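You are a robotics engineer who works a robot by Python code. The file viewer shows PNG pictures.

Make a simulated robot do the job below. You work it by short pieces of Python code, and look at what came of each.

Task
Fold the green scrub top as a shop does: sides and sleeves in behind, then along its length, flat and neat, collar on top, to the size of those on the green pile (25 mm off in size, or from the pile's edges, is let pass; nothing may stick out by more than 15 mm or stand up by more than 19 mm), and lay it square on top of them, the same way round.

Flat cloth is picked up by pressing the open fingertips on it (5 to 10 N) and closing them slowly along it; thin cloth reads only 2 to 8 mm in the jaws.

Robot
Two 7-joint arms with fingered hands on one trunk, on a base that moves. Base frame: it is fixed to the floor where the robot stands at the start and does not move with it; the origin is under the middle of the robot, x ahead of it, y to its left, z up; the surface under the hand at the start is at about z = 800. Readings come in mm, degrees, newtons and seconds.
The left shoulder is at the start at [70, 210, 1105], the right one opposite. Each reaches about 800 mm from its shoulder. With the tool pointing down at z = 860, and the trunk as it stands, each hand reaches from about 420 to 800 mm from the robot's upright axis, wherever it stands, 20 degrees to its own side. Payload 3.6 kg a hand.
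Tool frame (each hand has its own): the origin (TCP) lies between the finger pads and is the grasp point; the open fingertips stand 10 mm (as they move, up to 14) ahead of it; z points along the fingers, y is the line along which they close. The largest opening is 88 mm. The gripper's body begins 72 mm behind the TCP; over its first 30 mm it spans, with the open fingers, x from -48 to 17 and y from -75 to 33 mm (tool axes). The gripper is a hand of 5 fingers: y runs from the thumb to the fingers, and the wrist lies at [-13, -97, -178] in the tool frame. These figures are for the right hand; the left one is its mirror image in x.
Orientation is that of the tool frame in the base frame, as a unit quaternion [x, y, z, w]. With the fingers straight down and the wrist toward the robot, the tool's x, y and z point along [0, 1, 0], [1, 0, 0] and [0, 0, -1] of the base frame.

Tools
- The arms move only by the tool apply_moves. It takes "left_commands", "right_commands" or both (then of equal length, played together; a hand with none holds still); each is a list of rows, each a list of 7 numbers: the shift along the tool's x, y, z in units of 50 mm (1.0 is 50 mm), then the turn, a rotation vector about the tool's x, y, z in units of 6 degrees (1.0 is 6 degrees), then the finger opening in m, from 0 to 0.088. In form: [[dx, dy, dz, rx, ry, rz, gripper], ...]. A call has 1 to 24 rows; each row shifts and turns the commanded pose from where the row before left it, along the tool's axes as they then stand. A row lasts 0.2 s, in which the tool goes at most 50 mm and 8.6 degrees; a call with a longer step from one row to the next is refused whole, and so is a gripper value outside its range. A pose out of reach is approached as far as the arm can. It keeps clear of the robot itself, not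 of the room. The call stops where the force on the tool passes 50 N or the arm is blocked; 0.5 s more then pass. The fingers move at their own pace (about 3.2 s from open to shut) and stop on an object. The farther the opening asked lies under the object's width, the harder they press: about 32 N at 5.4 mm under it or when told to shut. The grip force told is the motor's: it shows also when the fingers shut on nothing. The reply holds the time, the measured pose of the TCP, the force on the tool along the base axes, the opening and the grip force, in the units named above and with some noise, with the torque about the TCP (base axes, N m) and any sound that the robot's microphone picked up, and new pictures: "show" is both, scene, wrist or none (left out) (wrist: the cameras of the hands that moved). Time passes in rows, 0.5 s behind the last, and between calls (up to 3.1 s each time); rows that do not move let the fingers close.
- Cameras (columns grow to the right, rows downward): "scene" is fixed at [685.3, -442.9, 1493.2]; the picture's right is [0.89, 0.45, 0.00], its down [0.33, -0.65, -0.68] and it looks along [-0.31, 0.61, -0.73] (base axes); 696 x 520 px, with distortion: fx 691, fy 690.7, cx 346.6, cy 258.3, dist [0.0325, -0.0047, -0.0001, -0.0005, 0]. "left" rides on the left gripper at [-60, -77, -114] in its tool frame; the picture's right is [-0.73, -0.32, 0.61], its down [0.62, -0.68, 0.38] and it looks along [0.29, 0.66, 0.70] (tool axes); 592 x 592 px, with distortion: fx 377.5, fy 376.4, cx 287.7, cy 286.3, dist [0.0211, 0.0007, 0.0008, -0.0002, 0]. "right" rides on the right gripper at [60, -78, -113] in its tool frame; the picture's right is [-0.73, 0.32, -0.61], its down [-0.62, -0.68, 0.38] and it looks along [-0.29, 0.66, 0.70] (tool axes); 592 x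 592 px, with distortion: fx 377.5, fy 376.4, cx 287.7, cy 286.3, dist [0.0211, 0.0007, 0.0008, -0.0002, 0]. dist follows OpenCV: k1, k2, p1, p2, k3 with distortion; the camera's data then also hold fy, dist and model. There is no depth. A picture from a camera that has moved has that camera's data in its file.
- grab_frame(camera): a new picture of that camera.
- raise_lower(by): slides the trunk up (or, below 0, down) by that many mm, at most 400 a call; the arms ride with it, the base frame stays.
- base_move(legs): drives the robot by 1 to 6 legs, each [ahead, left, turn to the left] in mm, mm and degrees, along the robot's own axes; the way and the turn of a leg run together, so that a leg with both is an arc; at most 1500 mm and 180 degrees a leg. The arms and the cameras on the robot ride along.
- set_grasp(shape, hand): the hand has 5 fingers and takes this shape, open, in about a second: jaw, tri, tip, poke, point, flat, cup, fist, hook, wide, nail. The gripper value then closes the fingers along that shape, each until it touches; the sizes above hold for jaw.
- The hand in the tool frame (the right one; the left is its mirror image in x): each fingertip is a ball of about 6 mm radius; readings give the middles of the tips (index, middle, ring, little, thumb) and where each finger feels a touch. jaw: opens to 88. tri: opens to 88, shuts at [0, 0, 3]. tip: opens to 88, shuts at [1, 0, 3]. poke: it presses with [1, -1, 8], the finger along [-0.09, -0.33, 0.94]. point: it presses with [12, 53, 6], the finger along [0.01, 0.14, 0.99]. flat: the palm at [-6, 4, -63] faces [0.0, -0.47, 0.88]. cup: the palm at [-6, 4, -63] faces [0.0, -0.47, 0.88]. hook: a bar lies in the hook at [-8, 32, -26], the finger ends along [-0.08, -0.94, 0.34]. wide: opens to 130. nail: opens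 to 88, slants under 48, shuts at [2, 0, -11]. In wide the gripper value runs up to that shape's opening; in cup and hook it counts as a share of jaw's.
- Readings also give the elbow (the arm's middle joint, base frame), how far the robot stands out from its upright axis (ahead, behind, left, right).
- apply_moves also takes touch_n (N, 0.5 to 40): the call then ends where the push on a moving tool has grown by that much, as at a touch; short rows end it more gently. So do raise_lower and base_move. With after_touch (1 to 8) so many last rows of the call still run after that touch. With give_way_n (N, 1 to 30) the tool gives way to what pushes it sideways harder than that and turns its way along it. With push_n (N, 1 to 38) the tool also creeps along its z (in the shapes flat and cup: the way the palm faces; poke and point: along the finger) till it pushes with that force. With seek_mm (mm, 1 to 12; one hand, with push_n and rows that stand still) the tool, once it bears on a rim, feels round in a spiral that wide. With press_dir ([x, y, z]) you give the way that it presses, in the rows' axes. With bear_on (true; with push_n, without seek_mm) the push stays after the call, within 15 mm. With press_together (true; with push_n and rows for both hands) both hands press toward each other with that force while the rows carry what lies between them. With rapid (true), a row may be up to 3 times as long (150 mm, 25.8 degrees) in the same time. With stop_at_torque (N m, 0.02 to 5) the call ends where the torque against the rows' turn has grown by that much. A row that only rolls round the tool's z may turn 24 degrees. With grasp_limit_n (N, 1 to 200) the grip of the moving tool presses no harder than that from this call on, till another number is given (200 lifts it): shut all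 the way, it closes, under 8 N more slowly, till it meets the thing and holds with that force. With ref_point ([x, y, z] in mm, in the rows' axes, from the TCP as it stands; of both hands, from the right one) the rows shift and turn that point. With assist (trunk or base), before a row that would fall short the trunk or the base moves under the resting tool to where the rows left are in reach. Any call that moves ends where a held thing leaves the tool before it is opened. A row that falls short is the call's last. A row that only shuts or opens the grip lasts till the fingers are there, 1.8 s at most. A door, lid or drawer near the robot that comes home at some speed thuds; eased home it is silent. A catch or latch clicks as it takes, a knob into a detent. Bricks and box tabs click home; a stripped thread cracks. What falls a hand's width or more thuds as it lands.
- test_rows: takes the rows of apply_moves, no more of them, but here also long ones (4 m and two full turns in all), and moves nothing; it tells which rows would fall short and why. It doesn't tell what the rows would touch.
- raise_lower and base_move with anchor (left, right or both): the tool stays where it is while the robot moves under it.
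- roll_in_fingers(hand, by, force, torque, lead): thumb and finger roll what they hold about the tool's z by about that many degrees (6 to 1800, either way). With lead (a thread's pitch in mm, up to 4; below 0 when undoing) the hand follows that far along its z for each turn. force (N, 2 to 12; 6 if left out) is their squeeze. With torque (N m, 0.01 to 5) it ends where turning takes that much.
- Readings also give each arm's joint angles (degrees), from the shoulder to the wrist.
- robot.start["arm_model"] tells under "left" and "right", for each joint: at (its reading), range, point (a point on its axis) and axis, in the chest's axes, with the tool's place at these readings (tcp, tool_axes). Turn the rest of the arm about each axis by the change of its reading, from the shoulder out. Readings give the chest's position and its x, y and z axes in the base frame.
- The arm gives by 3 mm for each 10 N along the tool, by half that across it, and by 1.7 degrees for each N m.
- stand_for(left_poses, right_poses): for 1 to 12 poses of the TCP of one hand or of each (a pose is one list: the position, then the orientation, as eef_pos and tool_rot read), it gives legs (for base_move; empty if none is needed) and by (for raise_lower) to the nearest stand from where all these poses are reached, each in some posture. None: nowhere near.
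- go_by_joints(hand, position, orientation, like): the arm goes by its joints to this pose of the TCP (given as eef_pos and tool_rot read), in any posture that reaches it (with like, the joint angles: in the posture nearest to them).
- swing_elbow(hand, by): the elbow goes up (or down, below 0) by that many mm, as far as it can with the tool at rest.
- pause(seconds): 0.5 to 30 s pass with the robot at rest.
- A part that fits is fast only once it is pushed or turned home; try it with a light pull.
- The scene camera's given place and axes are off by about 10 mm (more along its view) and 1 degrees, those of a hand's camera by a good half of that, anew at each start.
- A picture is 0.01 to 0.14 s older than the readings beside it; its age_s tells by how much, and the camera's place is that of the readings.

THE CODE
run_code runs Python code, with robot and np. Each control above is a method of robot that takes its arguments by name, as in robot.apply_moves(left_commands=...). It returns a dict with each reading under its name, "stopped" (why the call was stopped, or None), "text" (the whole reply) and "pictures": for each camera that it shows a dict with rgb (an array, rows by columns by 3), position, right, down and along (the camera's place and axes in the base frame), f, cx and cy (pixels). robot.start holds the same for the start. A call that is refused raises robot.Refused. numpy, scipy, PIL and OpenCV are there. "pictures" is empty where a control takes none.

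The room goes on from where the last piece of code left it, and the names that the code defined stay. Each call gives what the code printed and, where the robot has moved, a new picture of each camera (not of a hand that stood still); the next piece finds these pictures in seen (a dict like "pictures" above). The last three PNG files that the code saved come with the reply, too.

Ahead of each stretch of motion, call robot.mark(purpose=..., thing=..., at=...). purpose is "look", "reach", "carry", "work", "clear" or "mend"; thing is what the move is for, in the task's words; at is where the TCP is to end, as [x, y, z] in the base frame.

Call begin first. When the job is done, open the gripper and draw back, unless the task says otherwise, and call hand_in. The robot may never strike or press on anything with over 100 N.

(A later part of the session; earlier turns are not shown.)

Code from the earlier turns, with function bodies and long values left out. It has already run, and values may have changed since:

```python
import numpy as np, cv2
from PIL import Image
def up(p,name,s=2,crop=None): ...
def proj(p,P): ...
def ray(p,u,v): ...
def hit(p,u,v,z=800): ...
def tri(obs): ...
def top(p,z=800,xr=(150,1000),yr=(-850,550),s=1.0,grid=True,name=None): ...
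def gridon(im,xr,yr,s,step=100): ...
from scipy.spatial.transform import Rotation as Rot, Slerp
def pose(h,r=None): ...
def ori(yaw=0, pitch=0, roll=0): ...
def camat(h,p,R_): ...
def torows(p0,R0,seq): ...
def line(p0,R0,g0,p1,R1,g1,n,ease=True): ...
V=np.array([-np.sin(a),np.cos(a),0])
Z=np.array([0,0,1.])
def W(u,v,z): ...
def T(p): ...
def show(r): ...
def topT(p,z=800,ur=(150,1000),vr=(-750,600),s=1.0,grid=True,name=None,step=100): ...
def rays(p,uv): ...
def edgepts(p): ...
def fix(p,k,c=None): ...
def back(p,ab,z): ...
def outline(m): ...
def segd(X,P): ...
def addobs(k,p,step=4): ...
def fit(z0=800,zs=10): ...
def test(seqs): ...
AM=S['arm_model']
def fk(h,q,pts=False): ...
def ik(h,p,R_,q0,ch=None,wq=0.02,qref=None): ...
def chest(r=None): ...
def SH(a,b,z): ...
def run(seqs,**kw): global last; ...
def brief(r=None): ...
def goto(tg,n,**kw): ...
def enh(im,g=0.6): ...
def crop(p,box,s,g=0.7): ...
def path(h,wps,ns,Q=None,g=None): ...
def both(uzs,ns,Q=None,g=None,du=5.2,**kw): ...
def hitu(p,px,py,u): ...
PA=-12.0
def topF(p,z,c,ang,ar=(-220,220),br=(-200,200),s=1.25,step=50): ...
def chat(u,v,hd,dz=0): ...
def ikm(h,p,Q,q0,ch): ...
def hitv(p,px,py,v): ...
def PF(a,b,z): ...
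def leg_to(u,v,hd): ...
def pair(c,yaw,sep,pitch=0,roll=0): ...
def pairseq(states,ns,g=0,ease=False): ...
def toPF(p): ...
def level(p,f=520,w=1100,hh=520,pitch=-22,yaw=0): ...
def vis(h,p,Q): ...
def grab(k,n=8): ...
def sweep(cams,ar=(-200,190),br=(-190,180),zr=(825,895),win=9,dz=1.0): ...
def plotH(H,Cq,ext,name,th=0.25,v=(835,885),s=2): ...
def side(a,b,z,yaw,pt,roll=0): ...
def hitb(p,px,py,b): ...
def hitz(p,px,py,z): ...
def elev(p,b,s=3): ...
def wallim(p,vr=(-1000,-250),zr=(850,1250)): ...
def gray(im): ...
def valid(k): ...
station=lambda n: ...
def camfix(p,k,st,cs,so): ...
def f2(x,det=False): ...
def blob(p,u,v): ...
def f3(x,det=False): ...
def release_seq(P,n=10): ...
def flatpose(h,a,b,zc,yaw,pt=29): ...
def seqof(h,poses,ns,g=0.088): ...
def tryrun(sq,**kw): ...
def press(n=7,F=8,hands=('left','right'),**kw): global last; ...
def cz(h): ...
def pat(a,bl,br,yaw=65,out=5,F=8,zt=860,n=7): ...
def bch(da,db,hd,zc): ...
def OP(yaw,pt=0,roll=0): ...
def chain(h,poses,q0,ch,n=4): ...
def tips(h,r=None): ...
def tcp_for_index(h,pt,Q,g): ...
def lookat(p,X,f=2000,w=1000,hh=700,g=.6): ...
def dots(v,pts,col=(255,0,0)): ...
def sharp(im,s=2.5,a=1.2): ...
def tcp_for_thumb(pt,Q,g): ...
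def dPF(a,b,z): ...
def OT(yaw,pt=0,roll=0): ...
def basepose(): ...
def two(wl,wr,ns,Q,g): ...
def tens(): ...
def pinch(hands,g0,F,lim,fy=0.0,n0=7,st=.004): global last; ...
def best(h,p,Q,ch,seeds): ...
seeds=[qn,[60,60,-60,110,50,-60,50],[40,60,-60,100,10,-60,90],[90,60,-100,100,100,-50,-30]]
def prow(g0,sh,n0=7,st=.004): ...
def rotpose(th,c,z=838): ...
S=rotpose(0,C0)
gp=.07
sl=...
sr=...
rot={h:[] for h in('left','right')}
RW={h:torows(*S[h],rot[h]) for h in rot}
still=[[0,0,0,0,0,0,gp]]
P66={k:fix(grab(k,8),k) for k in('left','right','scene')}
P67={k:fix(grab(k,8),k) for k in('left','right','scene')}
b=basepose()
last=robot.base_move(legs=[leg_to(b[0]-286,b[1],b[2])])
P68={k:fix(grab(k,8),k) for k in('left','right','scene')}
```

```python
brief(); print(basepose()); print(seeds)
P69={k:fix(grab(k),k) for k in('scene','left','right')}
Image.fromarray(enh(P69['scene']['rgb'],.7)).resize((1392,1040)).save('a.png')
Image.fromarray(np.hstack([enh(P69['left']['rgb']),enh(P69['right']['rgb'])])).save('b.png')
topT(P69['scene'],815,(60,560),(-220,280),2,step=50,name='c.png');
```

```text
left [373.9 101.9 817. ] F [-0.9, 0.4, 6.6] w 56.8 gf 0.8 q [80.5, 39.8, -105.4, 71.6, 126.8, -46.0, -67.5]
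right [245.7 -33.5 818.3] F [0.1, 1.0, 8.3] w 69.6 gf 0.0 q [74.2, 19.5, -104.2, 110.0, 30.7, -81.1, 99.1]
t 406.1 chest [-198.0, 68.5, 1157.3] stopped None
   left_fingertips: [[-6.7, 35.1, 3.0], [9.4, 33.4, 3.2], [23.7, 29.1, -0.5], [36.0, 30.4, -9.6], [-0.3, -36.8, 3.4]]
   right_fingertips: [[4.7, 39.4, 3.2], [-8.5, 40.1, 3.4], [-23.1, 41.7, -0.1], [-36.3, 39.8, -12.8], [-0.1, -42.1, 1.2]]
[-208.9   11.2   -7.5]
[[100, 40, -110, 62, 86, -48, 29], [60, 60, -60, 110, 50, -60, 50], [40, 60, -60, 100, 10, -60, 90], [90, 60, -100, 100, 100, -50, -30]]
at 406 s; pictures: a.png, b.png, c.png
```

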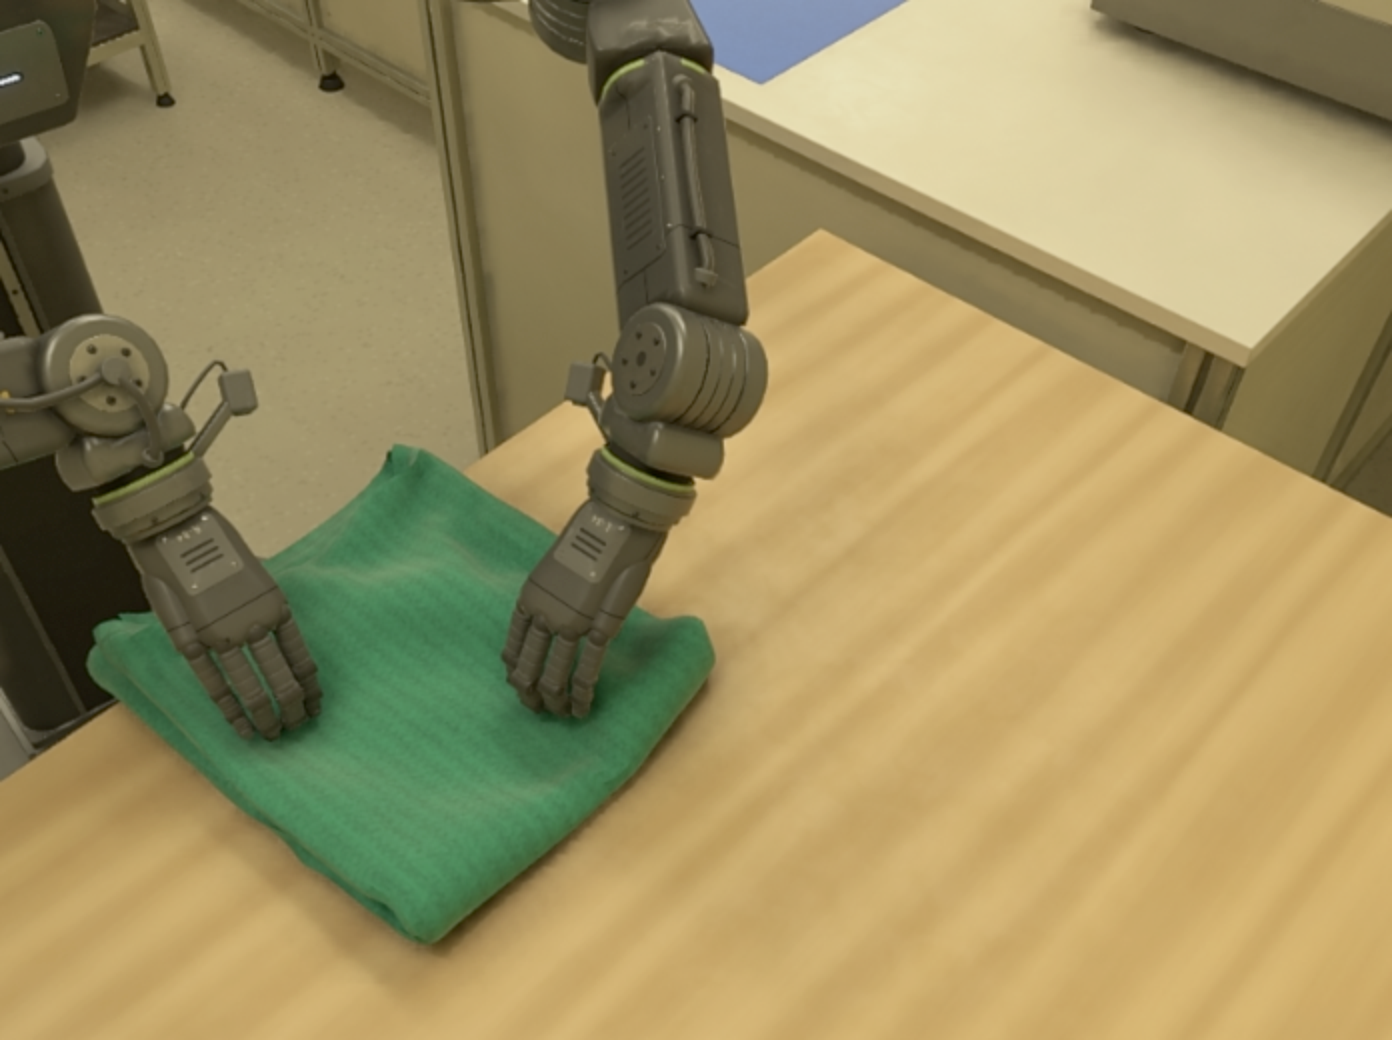

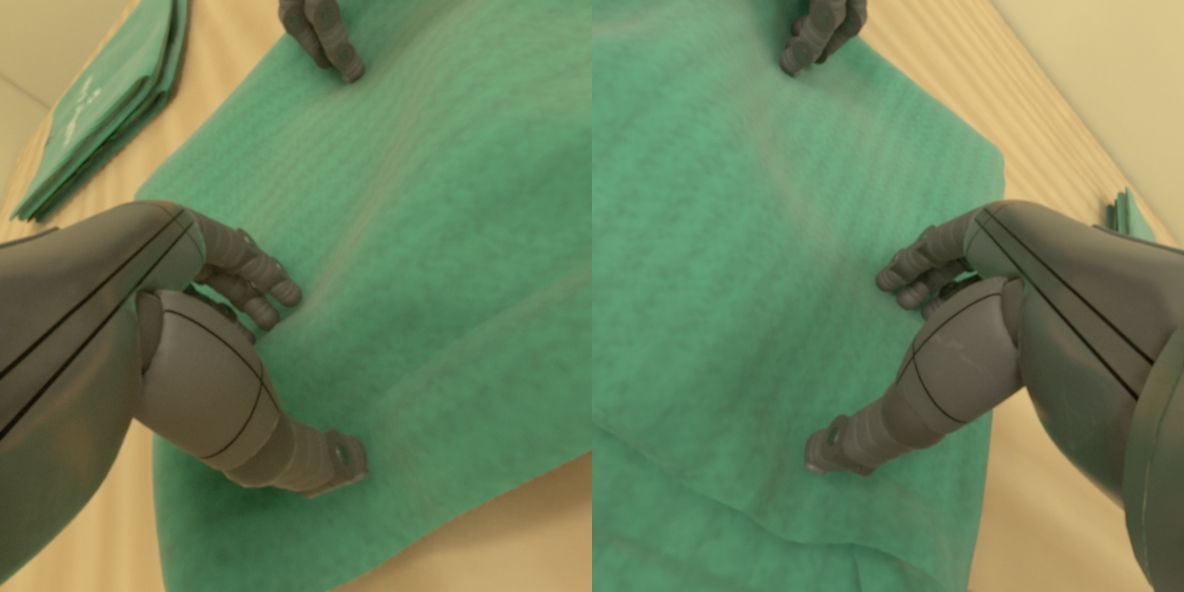

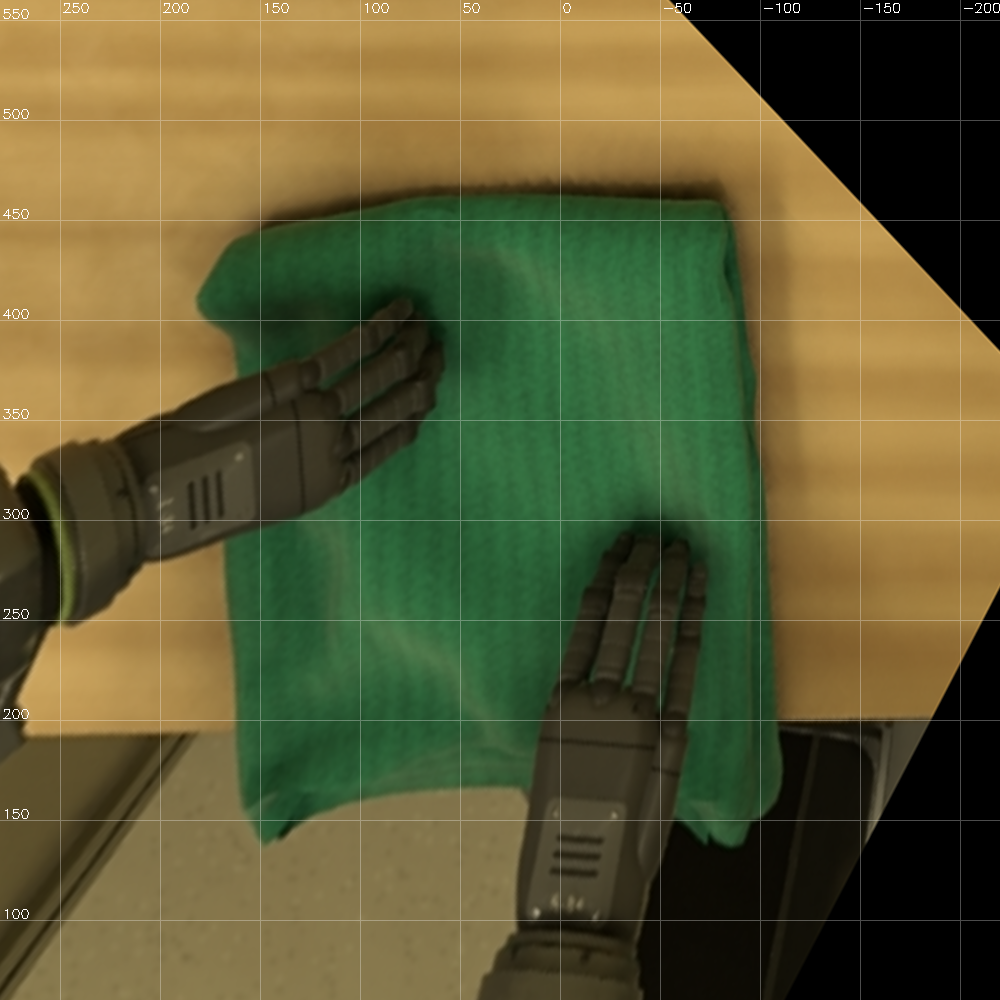

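```python
a=topT(P69['right'],818,(100,400),(-150,180),3,step=25); Image.fromarray(sharp(enh(a,.7))).save('a.png')
Image.fromarray(sharp(crop(P69['scene'],(20,190,300,400),5,.6))).save('b.png')
Image.fromarray(np.hstack([enh(P67['scene']['rgb'],.7)[150:500,0:400],enh(P66['scene']['rgb'],.7)[150:500,0:400]]) if 'scene' in P67 and 'scene' in P66 else a).resize((1600,700)).save('c.png')
print([ (k,list(globals()[k].keys())) for k in ['P60','P61','P62','P63','P64','P65','P66','P67','P68'] if k in globals()])
```

```text
[('P60', ['right', 'scene']), ('P61', ['left', 'right']), ('P62', ['left', 'right', 'scene']), ('P63', ['left', 'right', 'scene']), ('P64', ['left', 'right', 'scene']), ('P65', ['left', 'right', 'scene']), ('P66', ['left', 'right', 'scene']), ('P67', ['left', 'right', 'scene']), ('P68', ['left', 'right', 'scene'])]
at 406 s; pictures: a.png, b.png, c.png
```

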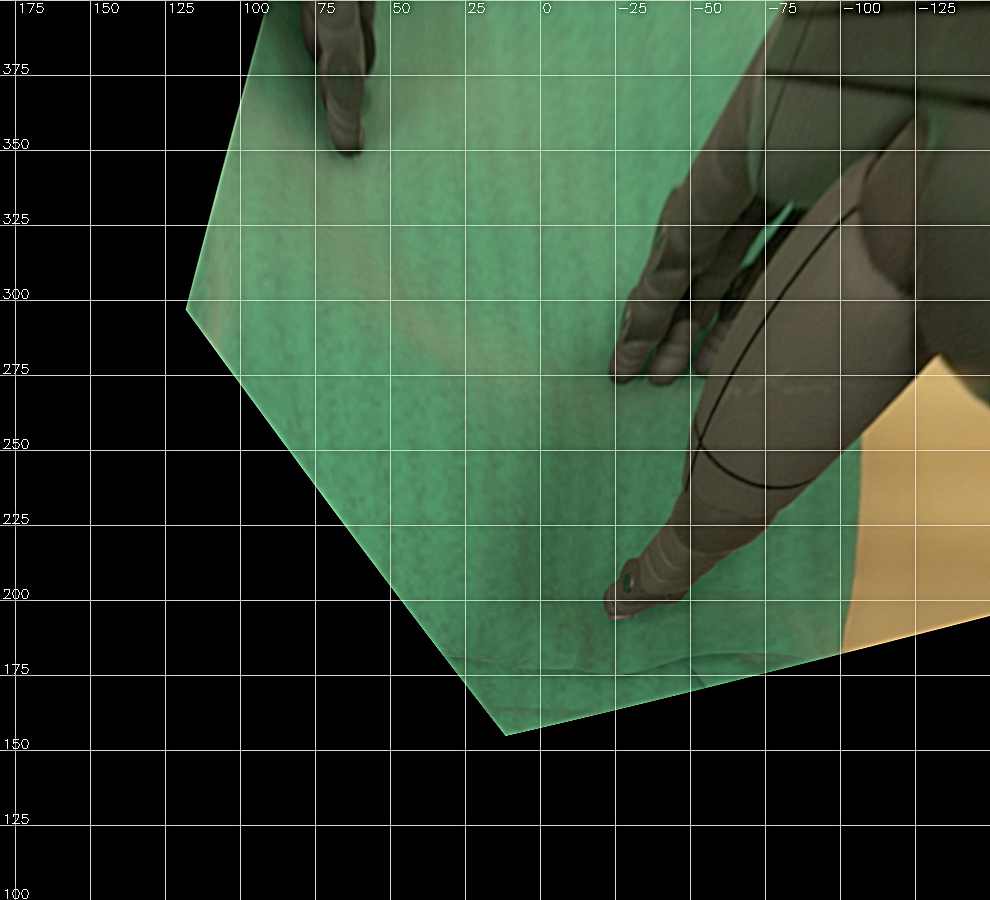

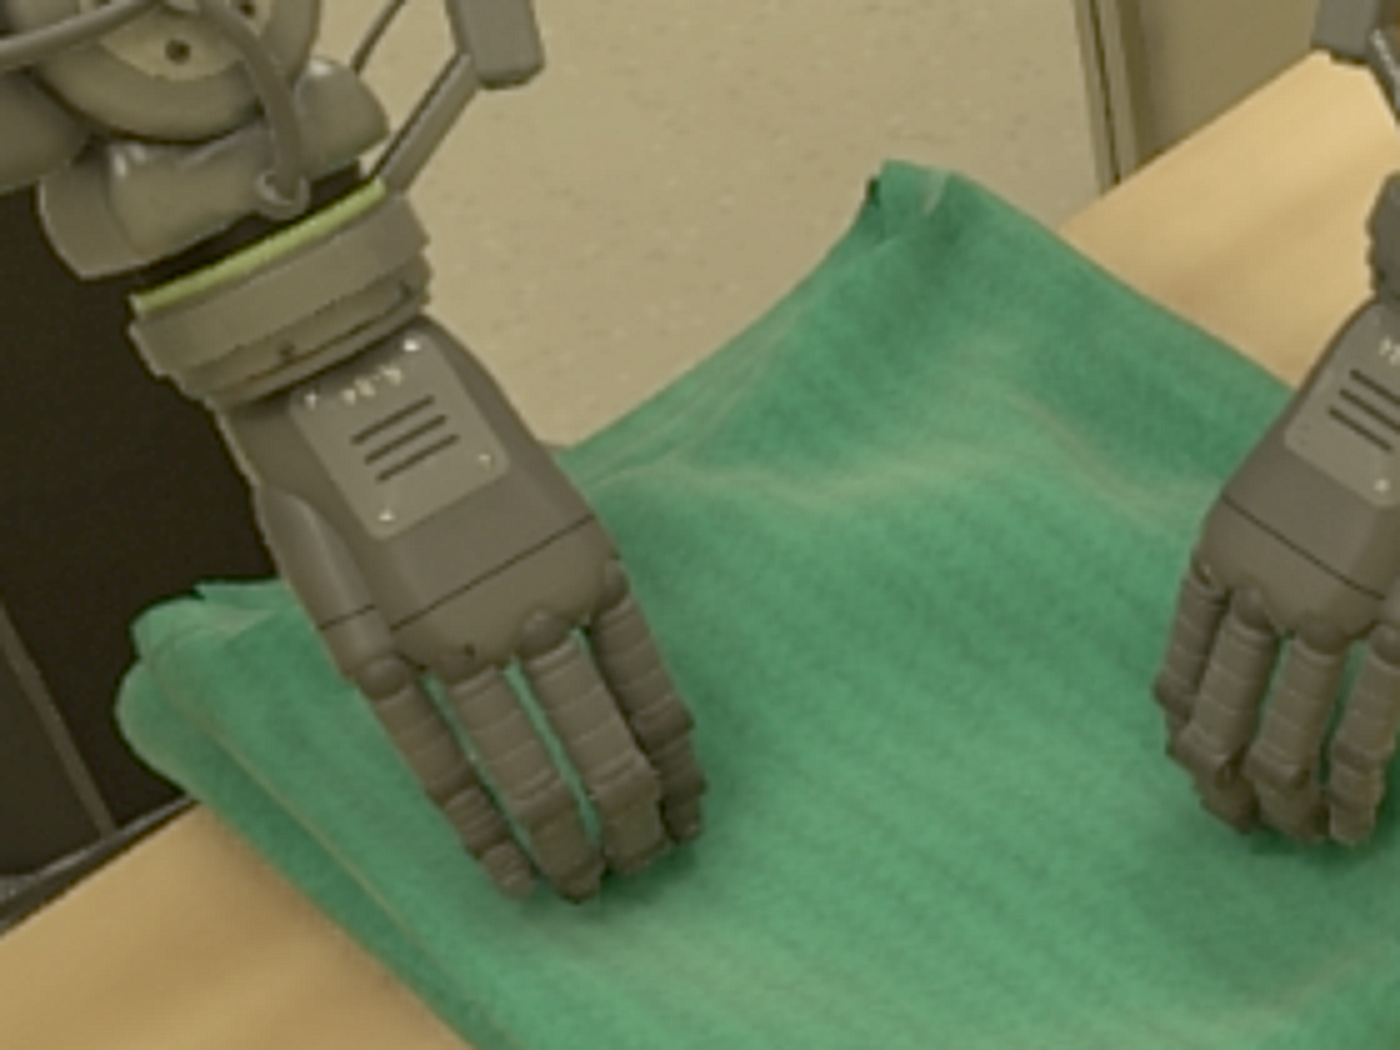

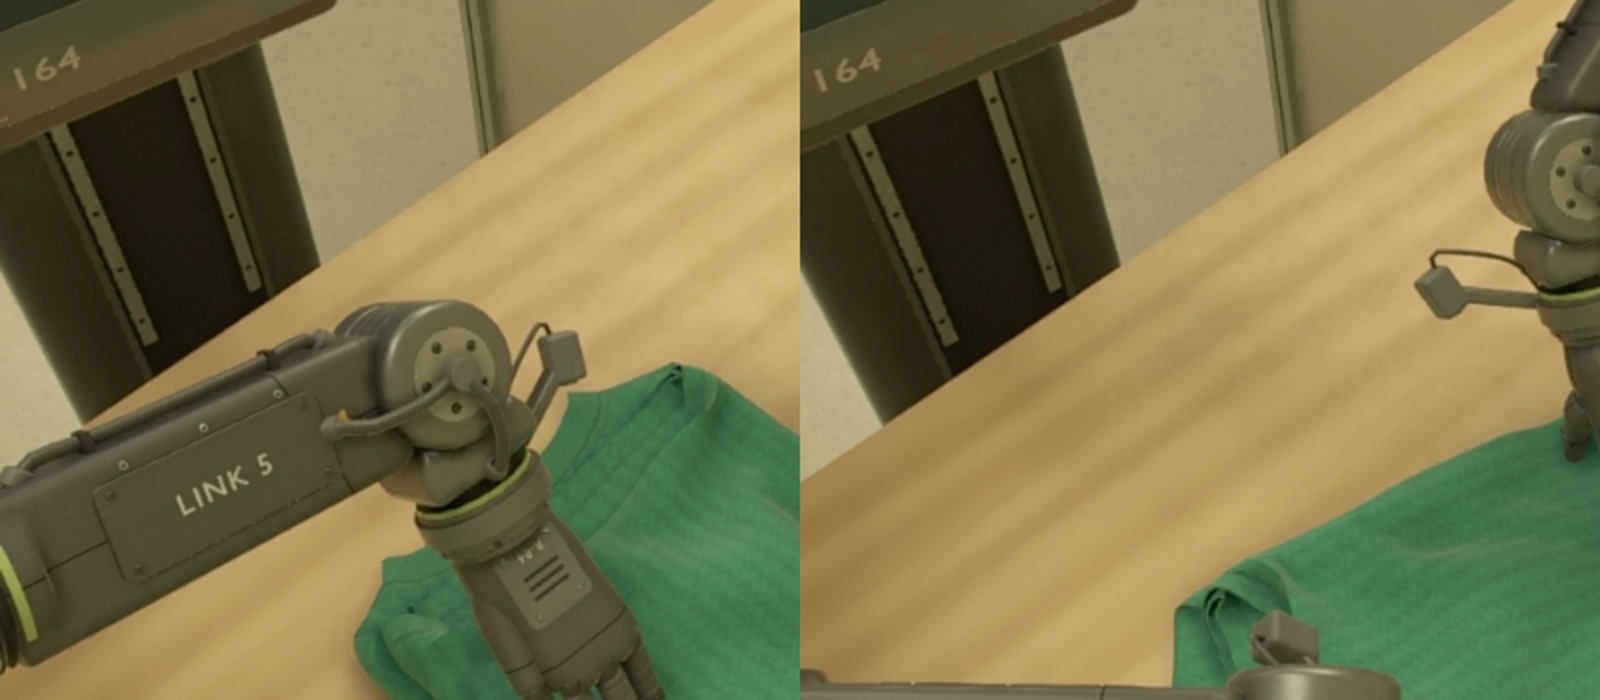

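```python
print(AM['right']['range'])
qn={h:last[h+'_joint angles'] for h in('left','right')}
VC=27
for ub,zt in((-400,1157),(-400,1100),(-430,1100),(-370,1157),(-430,1050)):
    ch=chat(ub,VC,0,zt-1105)
    print('base',ub,zt)
    for h in('left','right'):
        ps=[pair(W(u,VC,z),0,sep,pt,ro)[h] for u,z,sep,pt,ro in((90,900,300,35,0),(95,790,230,70,0),(172,805,220,70,0),(200,900,220,55,0),(240,1020,220,35,0),(280,1130,220,20,0))]
        q,e,m=best(h,*ps[0],ch,seeds)
        print(h,q.round(),round(e,1))
        for o in chain(h,ps,q,ch): print('   ',o)
```

```text
[[-66.0, 170.0], [-23.0, 147.0], [-147.0, 147.0], [2.0, 144.0], [-164.0, 164.0], [-81.0, 81.0], [-172.0, 172.0]]
base -400 1157
left [ 12.  40. -41. 132. -20. -67.  61.] 0.0
    ([-4, 13, -18, 132, -17, -57, 26], np.float64(0.0), 12, 855)
    ([-14, -4, -11, 90, 13, 32, -20], np.float64(0.0), 10, 853)
    ([1, 2, -18, 80, 36, 32, -36], np.float64(0.0), 23, 851)
    ([10, 12, -28, 104, 129, 34, -118], np.float64(0.0), 22, 864)
    ([30, -9, -10, 106, 163, 67, -171], np.float64(5.3), 1, 911)
    ([57, -13, -4, 87, 163, 80, -171], np.float64(29.6), 1, 1017)
right [ 12.  40. -41. 132. -20. -67.  61.] 0.0
    ([-4, 13, -18, 132, -17, -57, 27], np.float64(0.0), 12, 855)
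    ([-14, -4, -11, 90, 13, 32, -20], np.float64(0.0), 10, 853)
    ([1, 2, -18, 80, 36, 32, -35], np.float64(0.0), 23, 851)
    ([10, 12, -28, 104, 129, 34, -118], np.float64(0.0), 22, 864)
    ([30, -9, -10, 107, 163, 67, -171], np.float64(5.3), 1, 911)
    ([57, -13, -4, 87, 163, 80, -171], np.float64(29.6), 1, 1017)
base -400 1100
left [ 23.  43. -44. 138. -11. -77.  60.] 0.1
    ([0, 0, -11, 138, -12, -67, 8], np.float64(0.0), 6, 793)
    ([-17, -9, -8, 103, 5, 20, -16], np.float64(0.0), 11, 802)
    ([-1, 1, -17, 93, 49, 23, -50], np.float64(0.0), 20, 793)
    ([17, 17, -31, 111, 141, 44, -125], np.float64(0.0), 22, 822)
    ([38, -9, -11, 107, 163, 75, -171], np.float64(7.6), 1, 881)
    ([64, -13, -3, 83, 163, 80, -171], np.float64(41.7), 1, 995)
right [ 23.  44. -44. 138. -11. -77.  60.] 0.1
    ([0, 0, -11, 138, -12, -67, 8], np.float64(0.0), 6, 793)
    ([-17, -9, -8, 103, 5, 20, -16], np.float64(0.0), 11, 802)
    ([-1, 1, -17, 93, 49, 23, -50], np.float64(0.0), 20, 793)
    ([17, 17, -31, 111, 141, 44, -125], np.float64(0.0), 22, 822)
    ([38, -9, -11, 107, 163, 75, -171], np.float64(7.6), 1, 881)
    ([64, -13, -3, 83, 163, 80, -171], np.float64(41.7), 1, 995)
base -430 1100
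left [ 31.  44. -48. 132.  -8. -75.  64.] 0.0
    ([5, 0, -10, 132, -10, -66, 9], np.float64(0.0), 9, 797)
    ([-12, -10, -6, 98, 3, 20, -14], np.float64(0.0), 11, 798)
    ([5, 1, -17, 87, 49, 23, -49], np.float64(0.0), 19, 797)
    ([22, 17, -32, 105, 142, 42, -123], np.float64(0.0), 22, 832)
    ([42, -10, -9, 99, 163, 71, -171], np.float64(8.0), 1, 895)
    ([72, -13, 0, 69, 163, 80, -171], np.float64(25.1), 1, 1037)
right [ 31.  44. -48. 132.  -8. -75.  63.] 0.0
    ([5, 0, -10, 132, -10, -66, 9], np.float64(0.0), 9, 797)
    ([-12, -10, -6, 98, 3, 20, -14], np.float64(0.0), 11, 798)
    ([5, 1, -17, 87, 49, 23, -49], np.float64(0.0), 19, 797)
    ([22, 17, -32, 105, 142, 42, -123], np.float64(0.0), 22, 832)
    ([42, -10, -9, 99, 163, 71, -171], np.float64(8.1), 1, 895)
    ([72, -13, 0, 69, 163, 80, -171], np.float64(25.1), 1, 1037)
base -370 1157
left [  8.  42. -42. 137. -24. -70.  62.] 0.0
    ([-10, 13, -18, 137, -19, -57, 26], np.float64(0.0), 7, 856)
    ([-19, -4, -11, 94, 13, 33, -20], np.float64(0.0), 10, 858)
    ([-4, 2, -18, 86, 35, 31, -36], np.float64(0.0), 23, 849)
    ([5, 13, -27, 110, 129, 35, -120], np.float64(0.0), 22, 858)
    ([27, -8, -12, 114, 163, 70, -171], np.float64(4.3), 1, 899)
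    ([50, -12, -7, 97, 163, 80, -171], np.float64(41.6), 1, 987)
right [  8.  42. -42. 137. -24. -69.  62.] 0.0
    ([-10, 13, -18, 137, -19, -57, 26], np.float64(0.0), 7, 856)
    ([-19, -4, -11, 94, 13, 33, -20], np.float64(0.0), 10, 858)
    ([-4, 2, -18, 86, 35, 31, -36], np.float64(0.0), 23, 849)
    ([5, 13, -27, 110, 129, 35, -120], np.float64(0.0), 22, 859)
    ([27, -8, -12, 114, 163, 70, -171], np.float64(4.3), 1, 899)
    ([50, -12, -7, 97, 163, 80, -171], np.float64(41.7), 1, 987)
base -430 1050
left [ 106.   50. -121.  135.    9.  -78.  108.] 0.0
    ([109, 49, -124, 135, 9, -78, 110], np.float64(0.0), 3, 1105)
    ([13, 33, -53, 108, -82, -56, 103], np.float64(0.0), 1, 789)
    ([23, 27, -52, 96, -78, -50, 104], np.float64(0.0), 26, 795)
    ([37, 29, -47, 109, -30, -57, 67], np.float64(0.0), 24, 838)
    ([51, -1, -15, 99, -6, -79, 15], np.float64(0.0), 2, 880)
    ([86, -22, 23, 59, -30, -80, -7], np.float64(12.4), 1, 1056)
right [ 106.   50. -121.  135.    9.  -78.  108.] 0.0
    ([109, 49, -124, 135, 9, -78, 110], np.float64(0.0), 3, 1105)
    ([12, 33, -53, 109, -82, -56, 103], np.float64(0.0), 1, 789)
    ([23, 27, -51, 96, -78, -50, 104], np.float64(0.0), 26, 795)
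    ([37, 29, -47, 109, -30, -57, 67], np.float64(0.0), 24, 838)
    ([51, -1, -15, 99, -6, -79, 15], np.float64(0.0), 2, 880)
    ([86, -22, 23, 59, -30, -80, -7], np.float64(12.4), 1, 1056)
at 406 s; pictures: none, as the robot has not moved
```

```python
def rel(p,Q,chn,cho=None):
    # pose meant for chest chn, expressed for the present chest
    c0,A0=cho or chest(); c1,A1=chn; M=A0@A1.T
    return c0+M@(p-c1),Rot.from_matrix(M)*Q
def vtest(states,chs,yawf=0,pre=None):
    sq={'left':[],'right':[]}
    if pre:
        for h in sq: sq[h]+=pre[h]
    for s,ch in zip(states,chs):
        P=pair(*s)
        for h in sq: sq[h].append((*rel(*P[h],ch),.07))
    r=robot.test_rows(**{h+'_commands':torows(*pose(h),sq[h]) for h in sq}); return r
pre={h:[(pose(h)[0]+Z*50,pose(h)[1],.07)] for h in('left','right')}
for ub,zt in((-420,1157),(-450,1100)):
  for ro in(0,25):
    ch=chat(ub,VC,0,zt-1105)
    st=[(W(u,VC,z),0,sep,pt,r_) for u,z,sep,pt,r_ in((90,910,300,30,ro),(95,790,250,70,ro),(172,805,220,70,ro),(200,900,220,55,ro),(240,1020,220,35,ro),(280,1130,220,20,ro))]
    r=vtest(st,[ch]*6,pre=pre); print(ub,zt,ro,r['text'][:600])
print(r.keys())
print(pair(W(0,0,0),0,200,0,25)['right'][1].apply([0,0,1])@V)
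```

```text
-420 1157 0 every row is in reach
left fingertips at the last pose, as now bent (base frame): [[516.0, -131.0, 1138.0], [521.0, -116.0, 1137.0], [522.0, -102.0, 1139.0], [525.0, -89.0, 1148.0], [458.0, -99.0, 1114.0]]
right fingertips at the last pose, as now bent (base frame): [[437.0, -324.0, 1139.0], [431.0, -337.0, 1139.0], [426.0, -350.0, 1142.0], [417.0, -360.0, 1154.0], [364.0, -298.0, 1112.0]]
-420 1157 25 every row is in reach
left fingertips at the last pose, as now bent (base frame): [[515.0, -131.0, 1141.0], [521.0, -119.0, 1134.0], [524.0, -105.0, 1130.0], [530.0, -90.0, 1133.0], [457.0, -100.0, 1114.0]]
right fingertips at the last pose, as now bent (base frame): [[437.0, -323.0, 1142.0], [433.0, -336.0, 1136.0], [430.0, -349.0, 1133.0], [421.0, -364.0, 1138.0], [364.0, -297.0, 1112.0]]
-450 1100 0 every row is in reach
left fingertips at the last pose, as now bent (base frame): [[544.0, -143.0, 1195.0], [548.0, -128.0, 1194.0], [549.0, -114.0, 1196.0], [552.0, -101.0, 1205.0], [485.0, -111.0, 1171.0]]
right fingertips at the last pose, as now bent (base frame): [[464.0, -336.0, 1196.0], [459.0, -349.0, 1196.0], [453.0, -362.0, 1199.0], [444.0, -372.0, 1211.0], [392.0, -310.0, 1169.0]]
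-450 1100 25 every row is in reach
left fingertips at the last pose, as now bent (base frame): [[543.0, -143.0, 1198.0], [548.0, -131.0, 1191.0], [552.0, -117.0, 1187.0], [558.0, -102.0, 1190.0], [485.0, -112.0, 1171.0]]
right fingertips at the last pose, as now bent (base frame): [[464.0, -335.0, 1198.0], [461.0, -348.0, 1193.0], [457.0, -361.0, 1190.0], [449.0, -376.0, 1195.0], [392.0, -309.0, 1169.0]]
dict_keys(['stopped', 'text', 'every row is in reach', 'left fingertips at the last pose, as now bent (base frame)', 'right fingertips at the last pose, as now bent (base frame)', 'pictures'])
0.4226182617406995
at 406 s; pictures: scene
```

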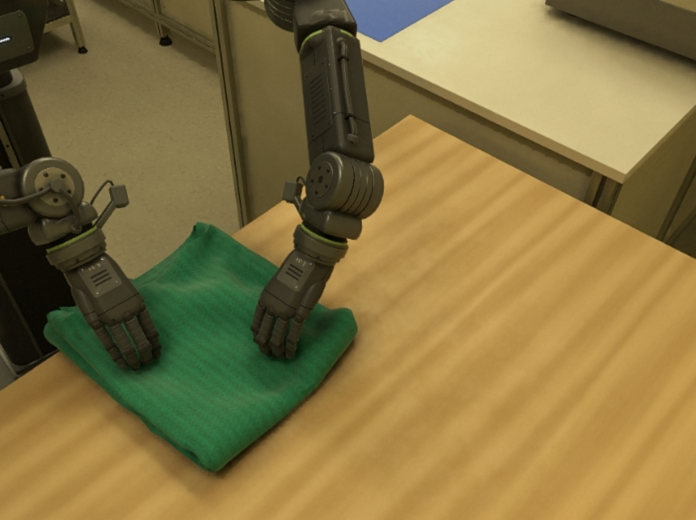

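```python
ub,zt=-440,1130
ch=chat(ub,VC,0,zt-1105)
for ro in(0,20):
 for da,zc in((0,1300),(-40,1300),(-40,1380),(0,1380),(-40,1230)):
  for pe in(-25,-40):
    ch2,t=bch(da,0,0,zc)
    st=[(W(u,VC,z),0,sep,pt,r_) for u,z,sep,pt,r_ in((90,910,300,30,ro),(95,790,250,70,ro),(172,805,220,70,ro),(200,900,220,55,ro),(200,1020,220,35,ro))]
    st2=[(PF(a,-6,z),PA,220,pt,ro) for a,z,pt in((-150,1170,10),(-140,1120,0),(-60,1020,-10),(30,920,pe+5),(110,855,pe))]
    r=vtest(st+st2,[ch]*5+[ch2]*5,pre=pre); print(ro,da,zc,pe,r['text'].split('\n')[0][:260])
```

```text
0 0 1300 -25 left hand would fall short: row 7, 8, 11 (row 7: joint 4, 6 at its end (1 is at the shoulder); short by 48.0 mm and 4.0 degrees; the last pose is in reach with the trunk moved by -50.0 mm; with assist the robot looks for a place from which the rows are in reac
0 0 1300 -40 left hand would fall short: row 7, 8, 11 (row 7: joint 4, 6 at its end (1 is at the shoulder); short by 48.0 mm and 4.0 degrees; no clear posture reaches the last pose from here; it does with the base 100.0 mm ahead and 0.0 to the left and the trunk moved by -
0 -40 1300 -25 left hand would fall short: row 11 (row 11: the arm is stretched; short by 49.0 mm and 3.0 degrees; no clear posture reaches the last pose from here; it does with the base 100.0 mm ahead and 0.0 to the left and the trunk moved by -150.0; with assist the robot 
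0 -40 1300 -40 left hand would fall short: row 11 (row 11: the arm is stretched; short by 95.0 mm and 4.0 degrees; no clear posture reaches the last pose from here; it does with the base 200.0 mm ahead and 0.0 to the left; with assist the robot looks for a place from which t
0 -40 1380 -25 left hand would fall short: row 11 (row 11: the arm is stretched; short by 78.0 mm and 3.0 degrees; no clear posture reaches the last pose from here; it does with the base 100.0 mm ahead and 0.0 to the left and the trunk moved by -150.0; with assist the robot 
0 -40 1380 -40 left hand would fall short: row 10, 11 (row 10: the arm is stretched; short by 13.0 mm and 2.0 degrees; no clear posture reaches the last pose from here; it does with the base 200.0 mm ahead and 0.0 to the left and the trunk moved by -150.0; with assist the ro
0 0 1380 -25 left hand would fall short: row 7, 8, 11 (row 7: joint 4, 6 at its end (1 is at the shoulder); short by 47.0 mm and 4.0 degrees; the last pose is in reach with the trunk moved by -150.0 mm; with assist the robot looks for a place from which the rows are in rea
0 0 1380 -40 left hand would fall short: row 7, 8, 11 (row 7: joint 4, 6 at its end (1 is at the shoulder); short by 47.0 mm and 4.0 degrees; no clear posture reaches the last pose from here; it does with the base 100.0 mm ahead and 0.0 to the left and the trunk moved by -
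0 -40 1230 -25 left hand would fall short: row 11 (row 11: the arm is stretched; short by 29.0 mm and 1.0 degrees; no clear posture reaches the last pose from here; it does with the base 100.0 mm ahead and 0.0 to the left; it does with the tool turned by [-12.0, -27.0, 0.0] 
0 -40 1230 -40 left hand would fall short: row 11 (row 11: the arm is stretched; short by 77.0 mm and 3.0 degrees; no clear posture reaches the last pose from here; it does with the base 200.0 mm ahead and 0.0 to the left; with assist the robot looks for a place from which t
20 0 1300 -25 left hand would fall short: row 7, 8, 11 (row 7: joint 4 at its end (1 is at the shoulder); short by 65.0 mm and 6.0 degrees; the last pose is in reach with the trunk moved by -50.0 mm; with assist the robot looks for a place from which the rows are in reach)
20 0 1300 -40 left hand would fall short: row 7, 8, 11 (row 7: joint 4 at its end (1 is at the shoulder); short by 65.0 mm and 6.0 degrees; no clear posture reaches the last pose from here; it does with the base 100.0 mm ahead and 0.0 to the left and the trunk moved by -150
20 -40 1300 -25 left hand would fall short: row 7, 11 (row 7: joint 4 at its end (1 is at the shoulder); short by 13.0 mm and 1.0 degrees; the last pose is in reach with the trunk moved by -200.0 mm; with assist the robot looks for a place from which the rows are in reach)
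20 -40 1300 -40 left hand would fall short: row 7, 11 (row 7: joint 4 at its end (1 is at the shoulder); short by 13.0 mm and 1.0 degrees; no clear posture reaches the last pose from here; it does with the base 100.0 mm ahead and 0.0 to the left and the trunk moved by -150.0;
20 -40 1380 -25 left hand would fall short: row 11 (row 11: the arm is stretched; short by 75.0 mm and 3.0 degrees; the last pose is in reach with the trunk moved by -250.0 mm; with assist the robot looks for a place from which the rows are in reach)
20 -40 1380 -40 left hand would fall short: row 10, 11 (row 10: the arm is stretched; short by 7.0 mm and 1.0 degrees; no clear posture reaches the last pose from here; it does with the base 100.0 mm ahead and 0.0 to the left and the trunk moved by -300.0; with assist the rob
20 0 1380 -25 left hand would fall short: row 7, 8, 11 (row 7: joint 4 at its end (1 is at the shoulder); short by 59.0 mm and 5.0 degrees; the last pose is in reach with the trunk moved by -150.0 mm; with assist the robot looks for a place from which the rows are in reach)
20 0 1380 -40 left hand would fall short: row 7, 8, 11 (row 7: joint 4 at its end (1 is at the shoulder); short by 59.0 mm and 5.0 degrees; no clear posture reaches the last pose from here; it does with the base 100.0 mm ahead and 0.0 to the left and the trunk moved by -150
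20 -40 1230 -25 left hand would fall short: row 11 (row 11: the arm is stretched; short by 22.0 mm and 1.0 degrees; the last pose is in reach with the trunk moved by -100.0 mm; with assist the robot looks for a place from which the rows are in reach)
20 -40 1230 -40 left hand would fall short: row 11 (row 11: the arm is stretched; short by 66.0 mm and 4.0 degrees; no clear posture reaches the last pose from here; it does with the base 100.0 mm ahead and 0.0 to the left and the trunk moved by -150.0; with assist the robot
at 406 s; pictures: scene
```

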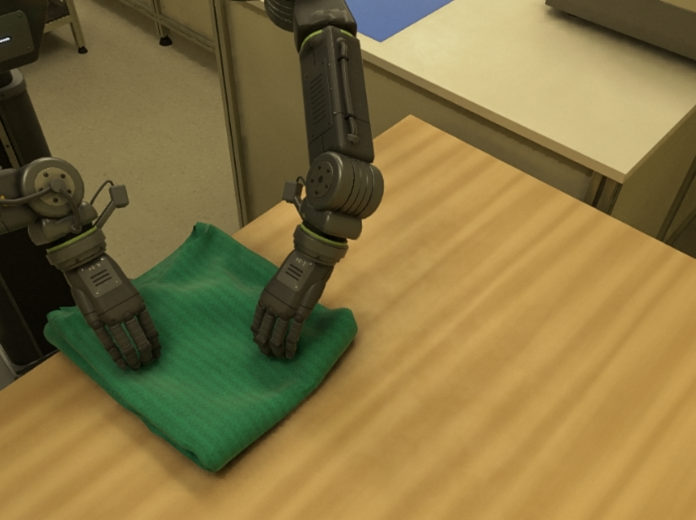

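```python
ub=-440; zt=last['chest position'][2]
ch=chat(ub,VC,0,zt-1105)
P=pair(W(80,VC,905),0,290,38,20)
sq={}
for h in('left','right'):
    p,Q=pose(h); p1,Q1=rel(*P[h],ch); print(h,T(p1))
    sq[h]=line(p,Q,.07,p+Z*45,Q,.07,3,ease=False)+line(p+Z*45,Q,.07,p1,Q1,.088,14)
    print(np.abs(np.array(torows(p,Q,sq[h]))[:,3:6]).max(), min(T(x[0]+x[1].apply([0,-50,3]))[2] for x in sq[h][3:]))
robot.mark(purpose='clear',thing='green scrub top',at=sq['right'][-1][0].tolist())
if tryrun(sq):
    brief()
    robot.mark(purpose='reach',thing='collar end of the green scrub top',at=P['right'][0].tolist())
    last=robot.base_move(legs=[leg_to(ub,VC,0)]); brief(); print(basepose())
P70={k:fix(grab(k),k) for k in('scene','left','right')}
Image.fromarray(np.hstack([enh(P70['left']['rgb']),enh(P70['right']['rgb'])])).save('b.png')
topT(P70['scene'],815,(60,560),(-220,280),2,step=50,name='c.png');
```

```text
left [324.7  87.3 904.2]
1.0184989247687 859.0719036554804
right [ 287.5 -200.3  904.3]
0.5548969623868133 860.1621731100636
left [324.7  87.4 904.1] F [-1.8, 0.0, -2.6] w 80.8 gf 0.0 q [87.3, 55.8, -126.8, 124.8, 150.3, 58.3, -46.2]
right [ 288.6 -200.   904.1] F [0.0, -0.1, -0.3] w 84.0 gf 0.1 q [83.6, 56.8, -122.2, 124.7, -29.0, -57.3, 130.9]
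t 410.9 chest [-197.1, 67.6, 1157.8] stopped None
   left_fingertips: [[-5.9, 49.0, 2.5], [8.7, 49.7, 2.9], [22.7, 50.3, -0.5], [35.4, 46.7, -15.1], [0.1, -50.2, 1.0]]
   right_fingertips: [[4.9, 48.7, 1.7], [-8.8, 49.2, 3.4], [-24.3, 50.3, -0.4], [-35.8, 48.2, -16.1], [0.8, -48.9, 0.6]]
   left joints allow a turn about the tool's z of: [310.0, -20.0]
   right joints allow a turn about the tool's z of: [30.0, -50.0]
left [ 79.7 171.7 904.7] F [-2.0, -0.2, -2.3] w 80.8 gf 0.0 q [87.2, 55.8, -126.9, 124.8, 150.2, 58.4, -46.2]
right [  81.8 -118.1  904.7] F [0.6, -0.4, -0.6] w 84.0 gf 0.0 q [83.6, 56.8, -122.2, 124.7, -29.0, -57.3, 130.9]
t 413.4 chest [-414.1, 146.4, 1157.8] stopped None
   left_fingertips: [[-5.9, 49.0, 2.5], [8.7, 49.7, 2.9], [22.7, 50.3, -0.5], [35.4, 46.7, -15.1], [0.1, -50.2, 1.0]]
   right_fingertips: [[4.9, 48.7, 1.7], [-8.8, 49.2, 3.4], [-24.3, 50.3, -0.4], [-35.8, 48.2, -16.1], [0.8, -48.9, 0.6]]
[-441.1   24.7    0.1]
at 427 s; pictures: scene, right, left, b.png, c.png
```

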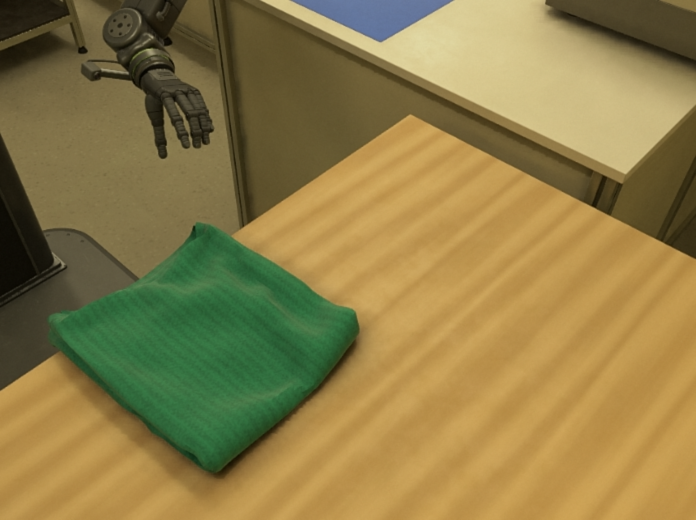

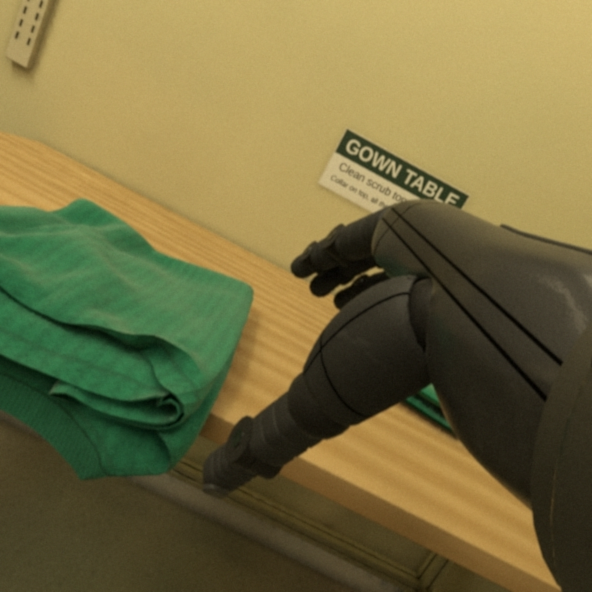

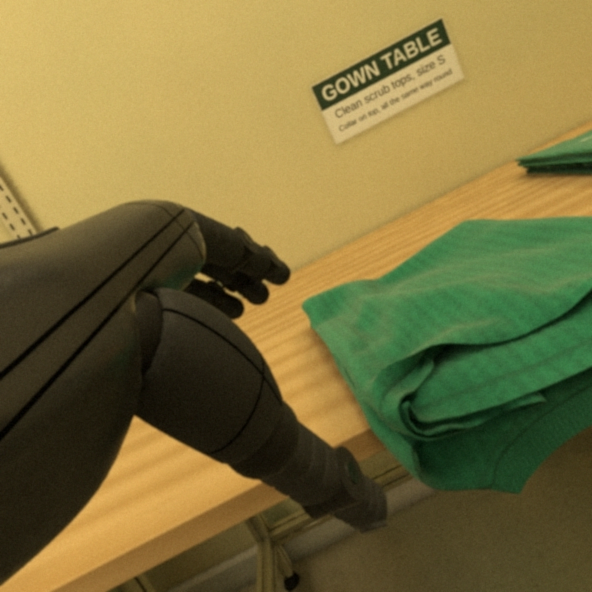

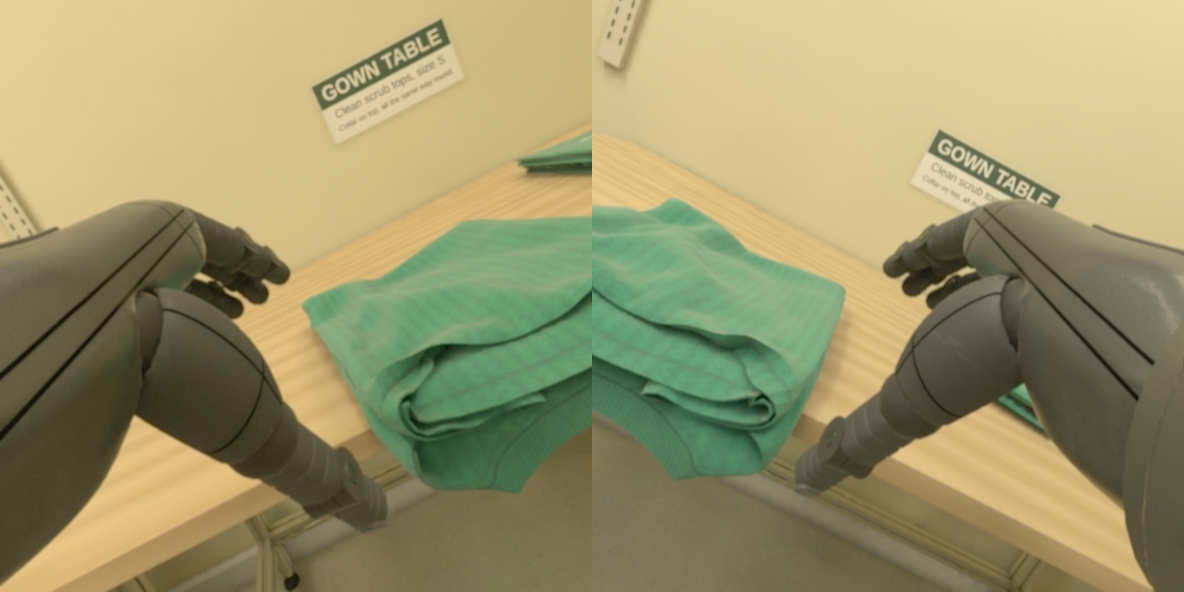

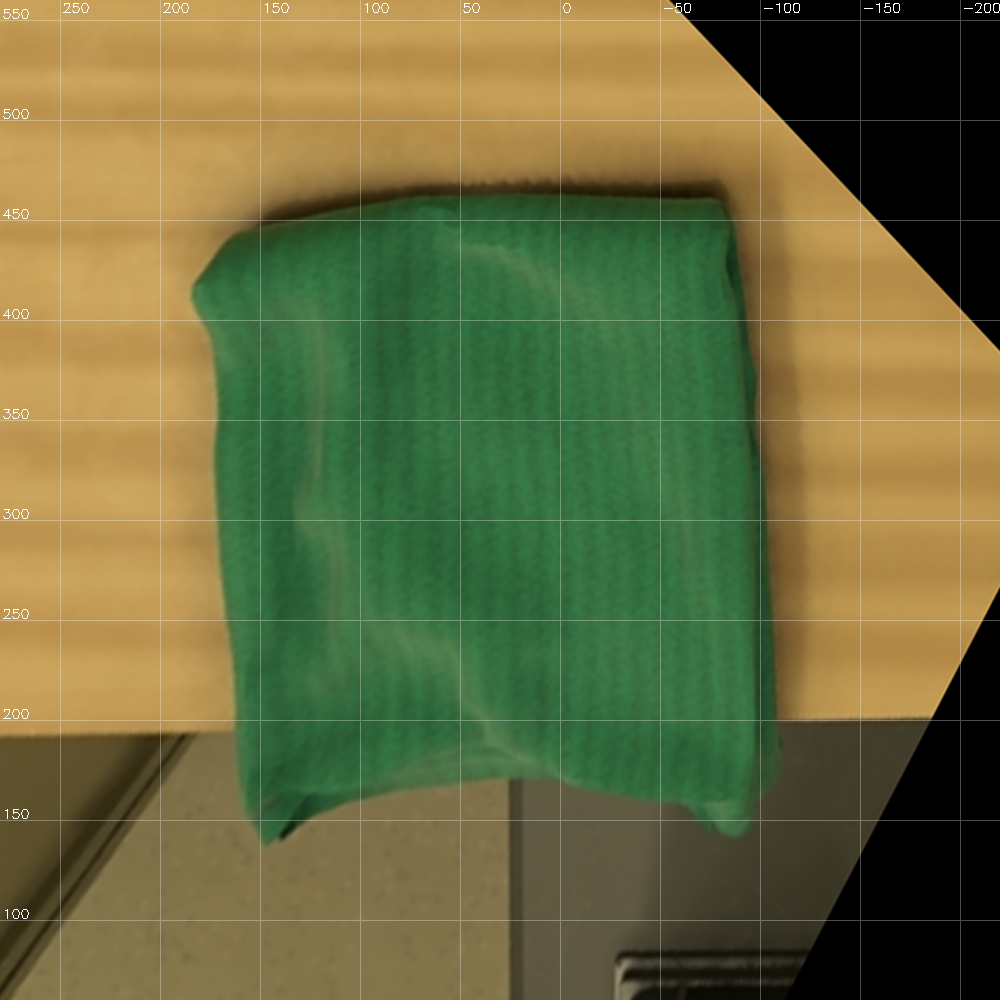

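```python
vL=lookat(P70['left'],W(165,90,800),f=1300,w=1100,hh=750,g=.6); vR=lookat(P70['right'],W(165,-35,800),f=1300,w=1100,hh=750,g=.6)
Image.fromarray(sharp(vL['rgb'],4,.8)).save('a.png'); Image.fromarray(sharp(vR['rgb'],4,.8)).save('b.png')
print(T(vL['position']),T(vR['position']))
```

```text
[-54.9 157.3 956.6] [ -63.3 -102.5  954.4]
at 427 s; pictures: a.png, b.png
```

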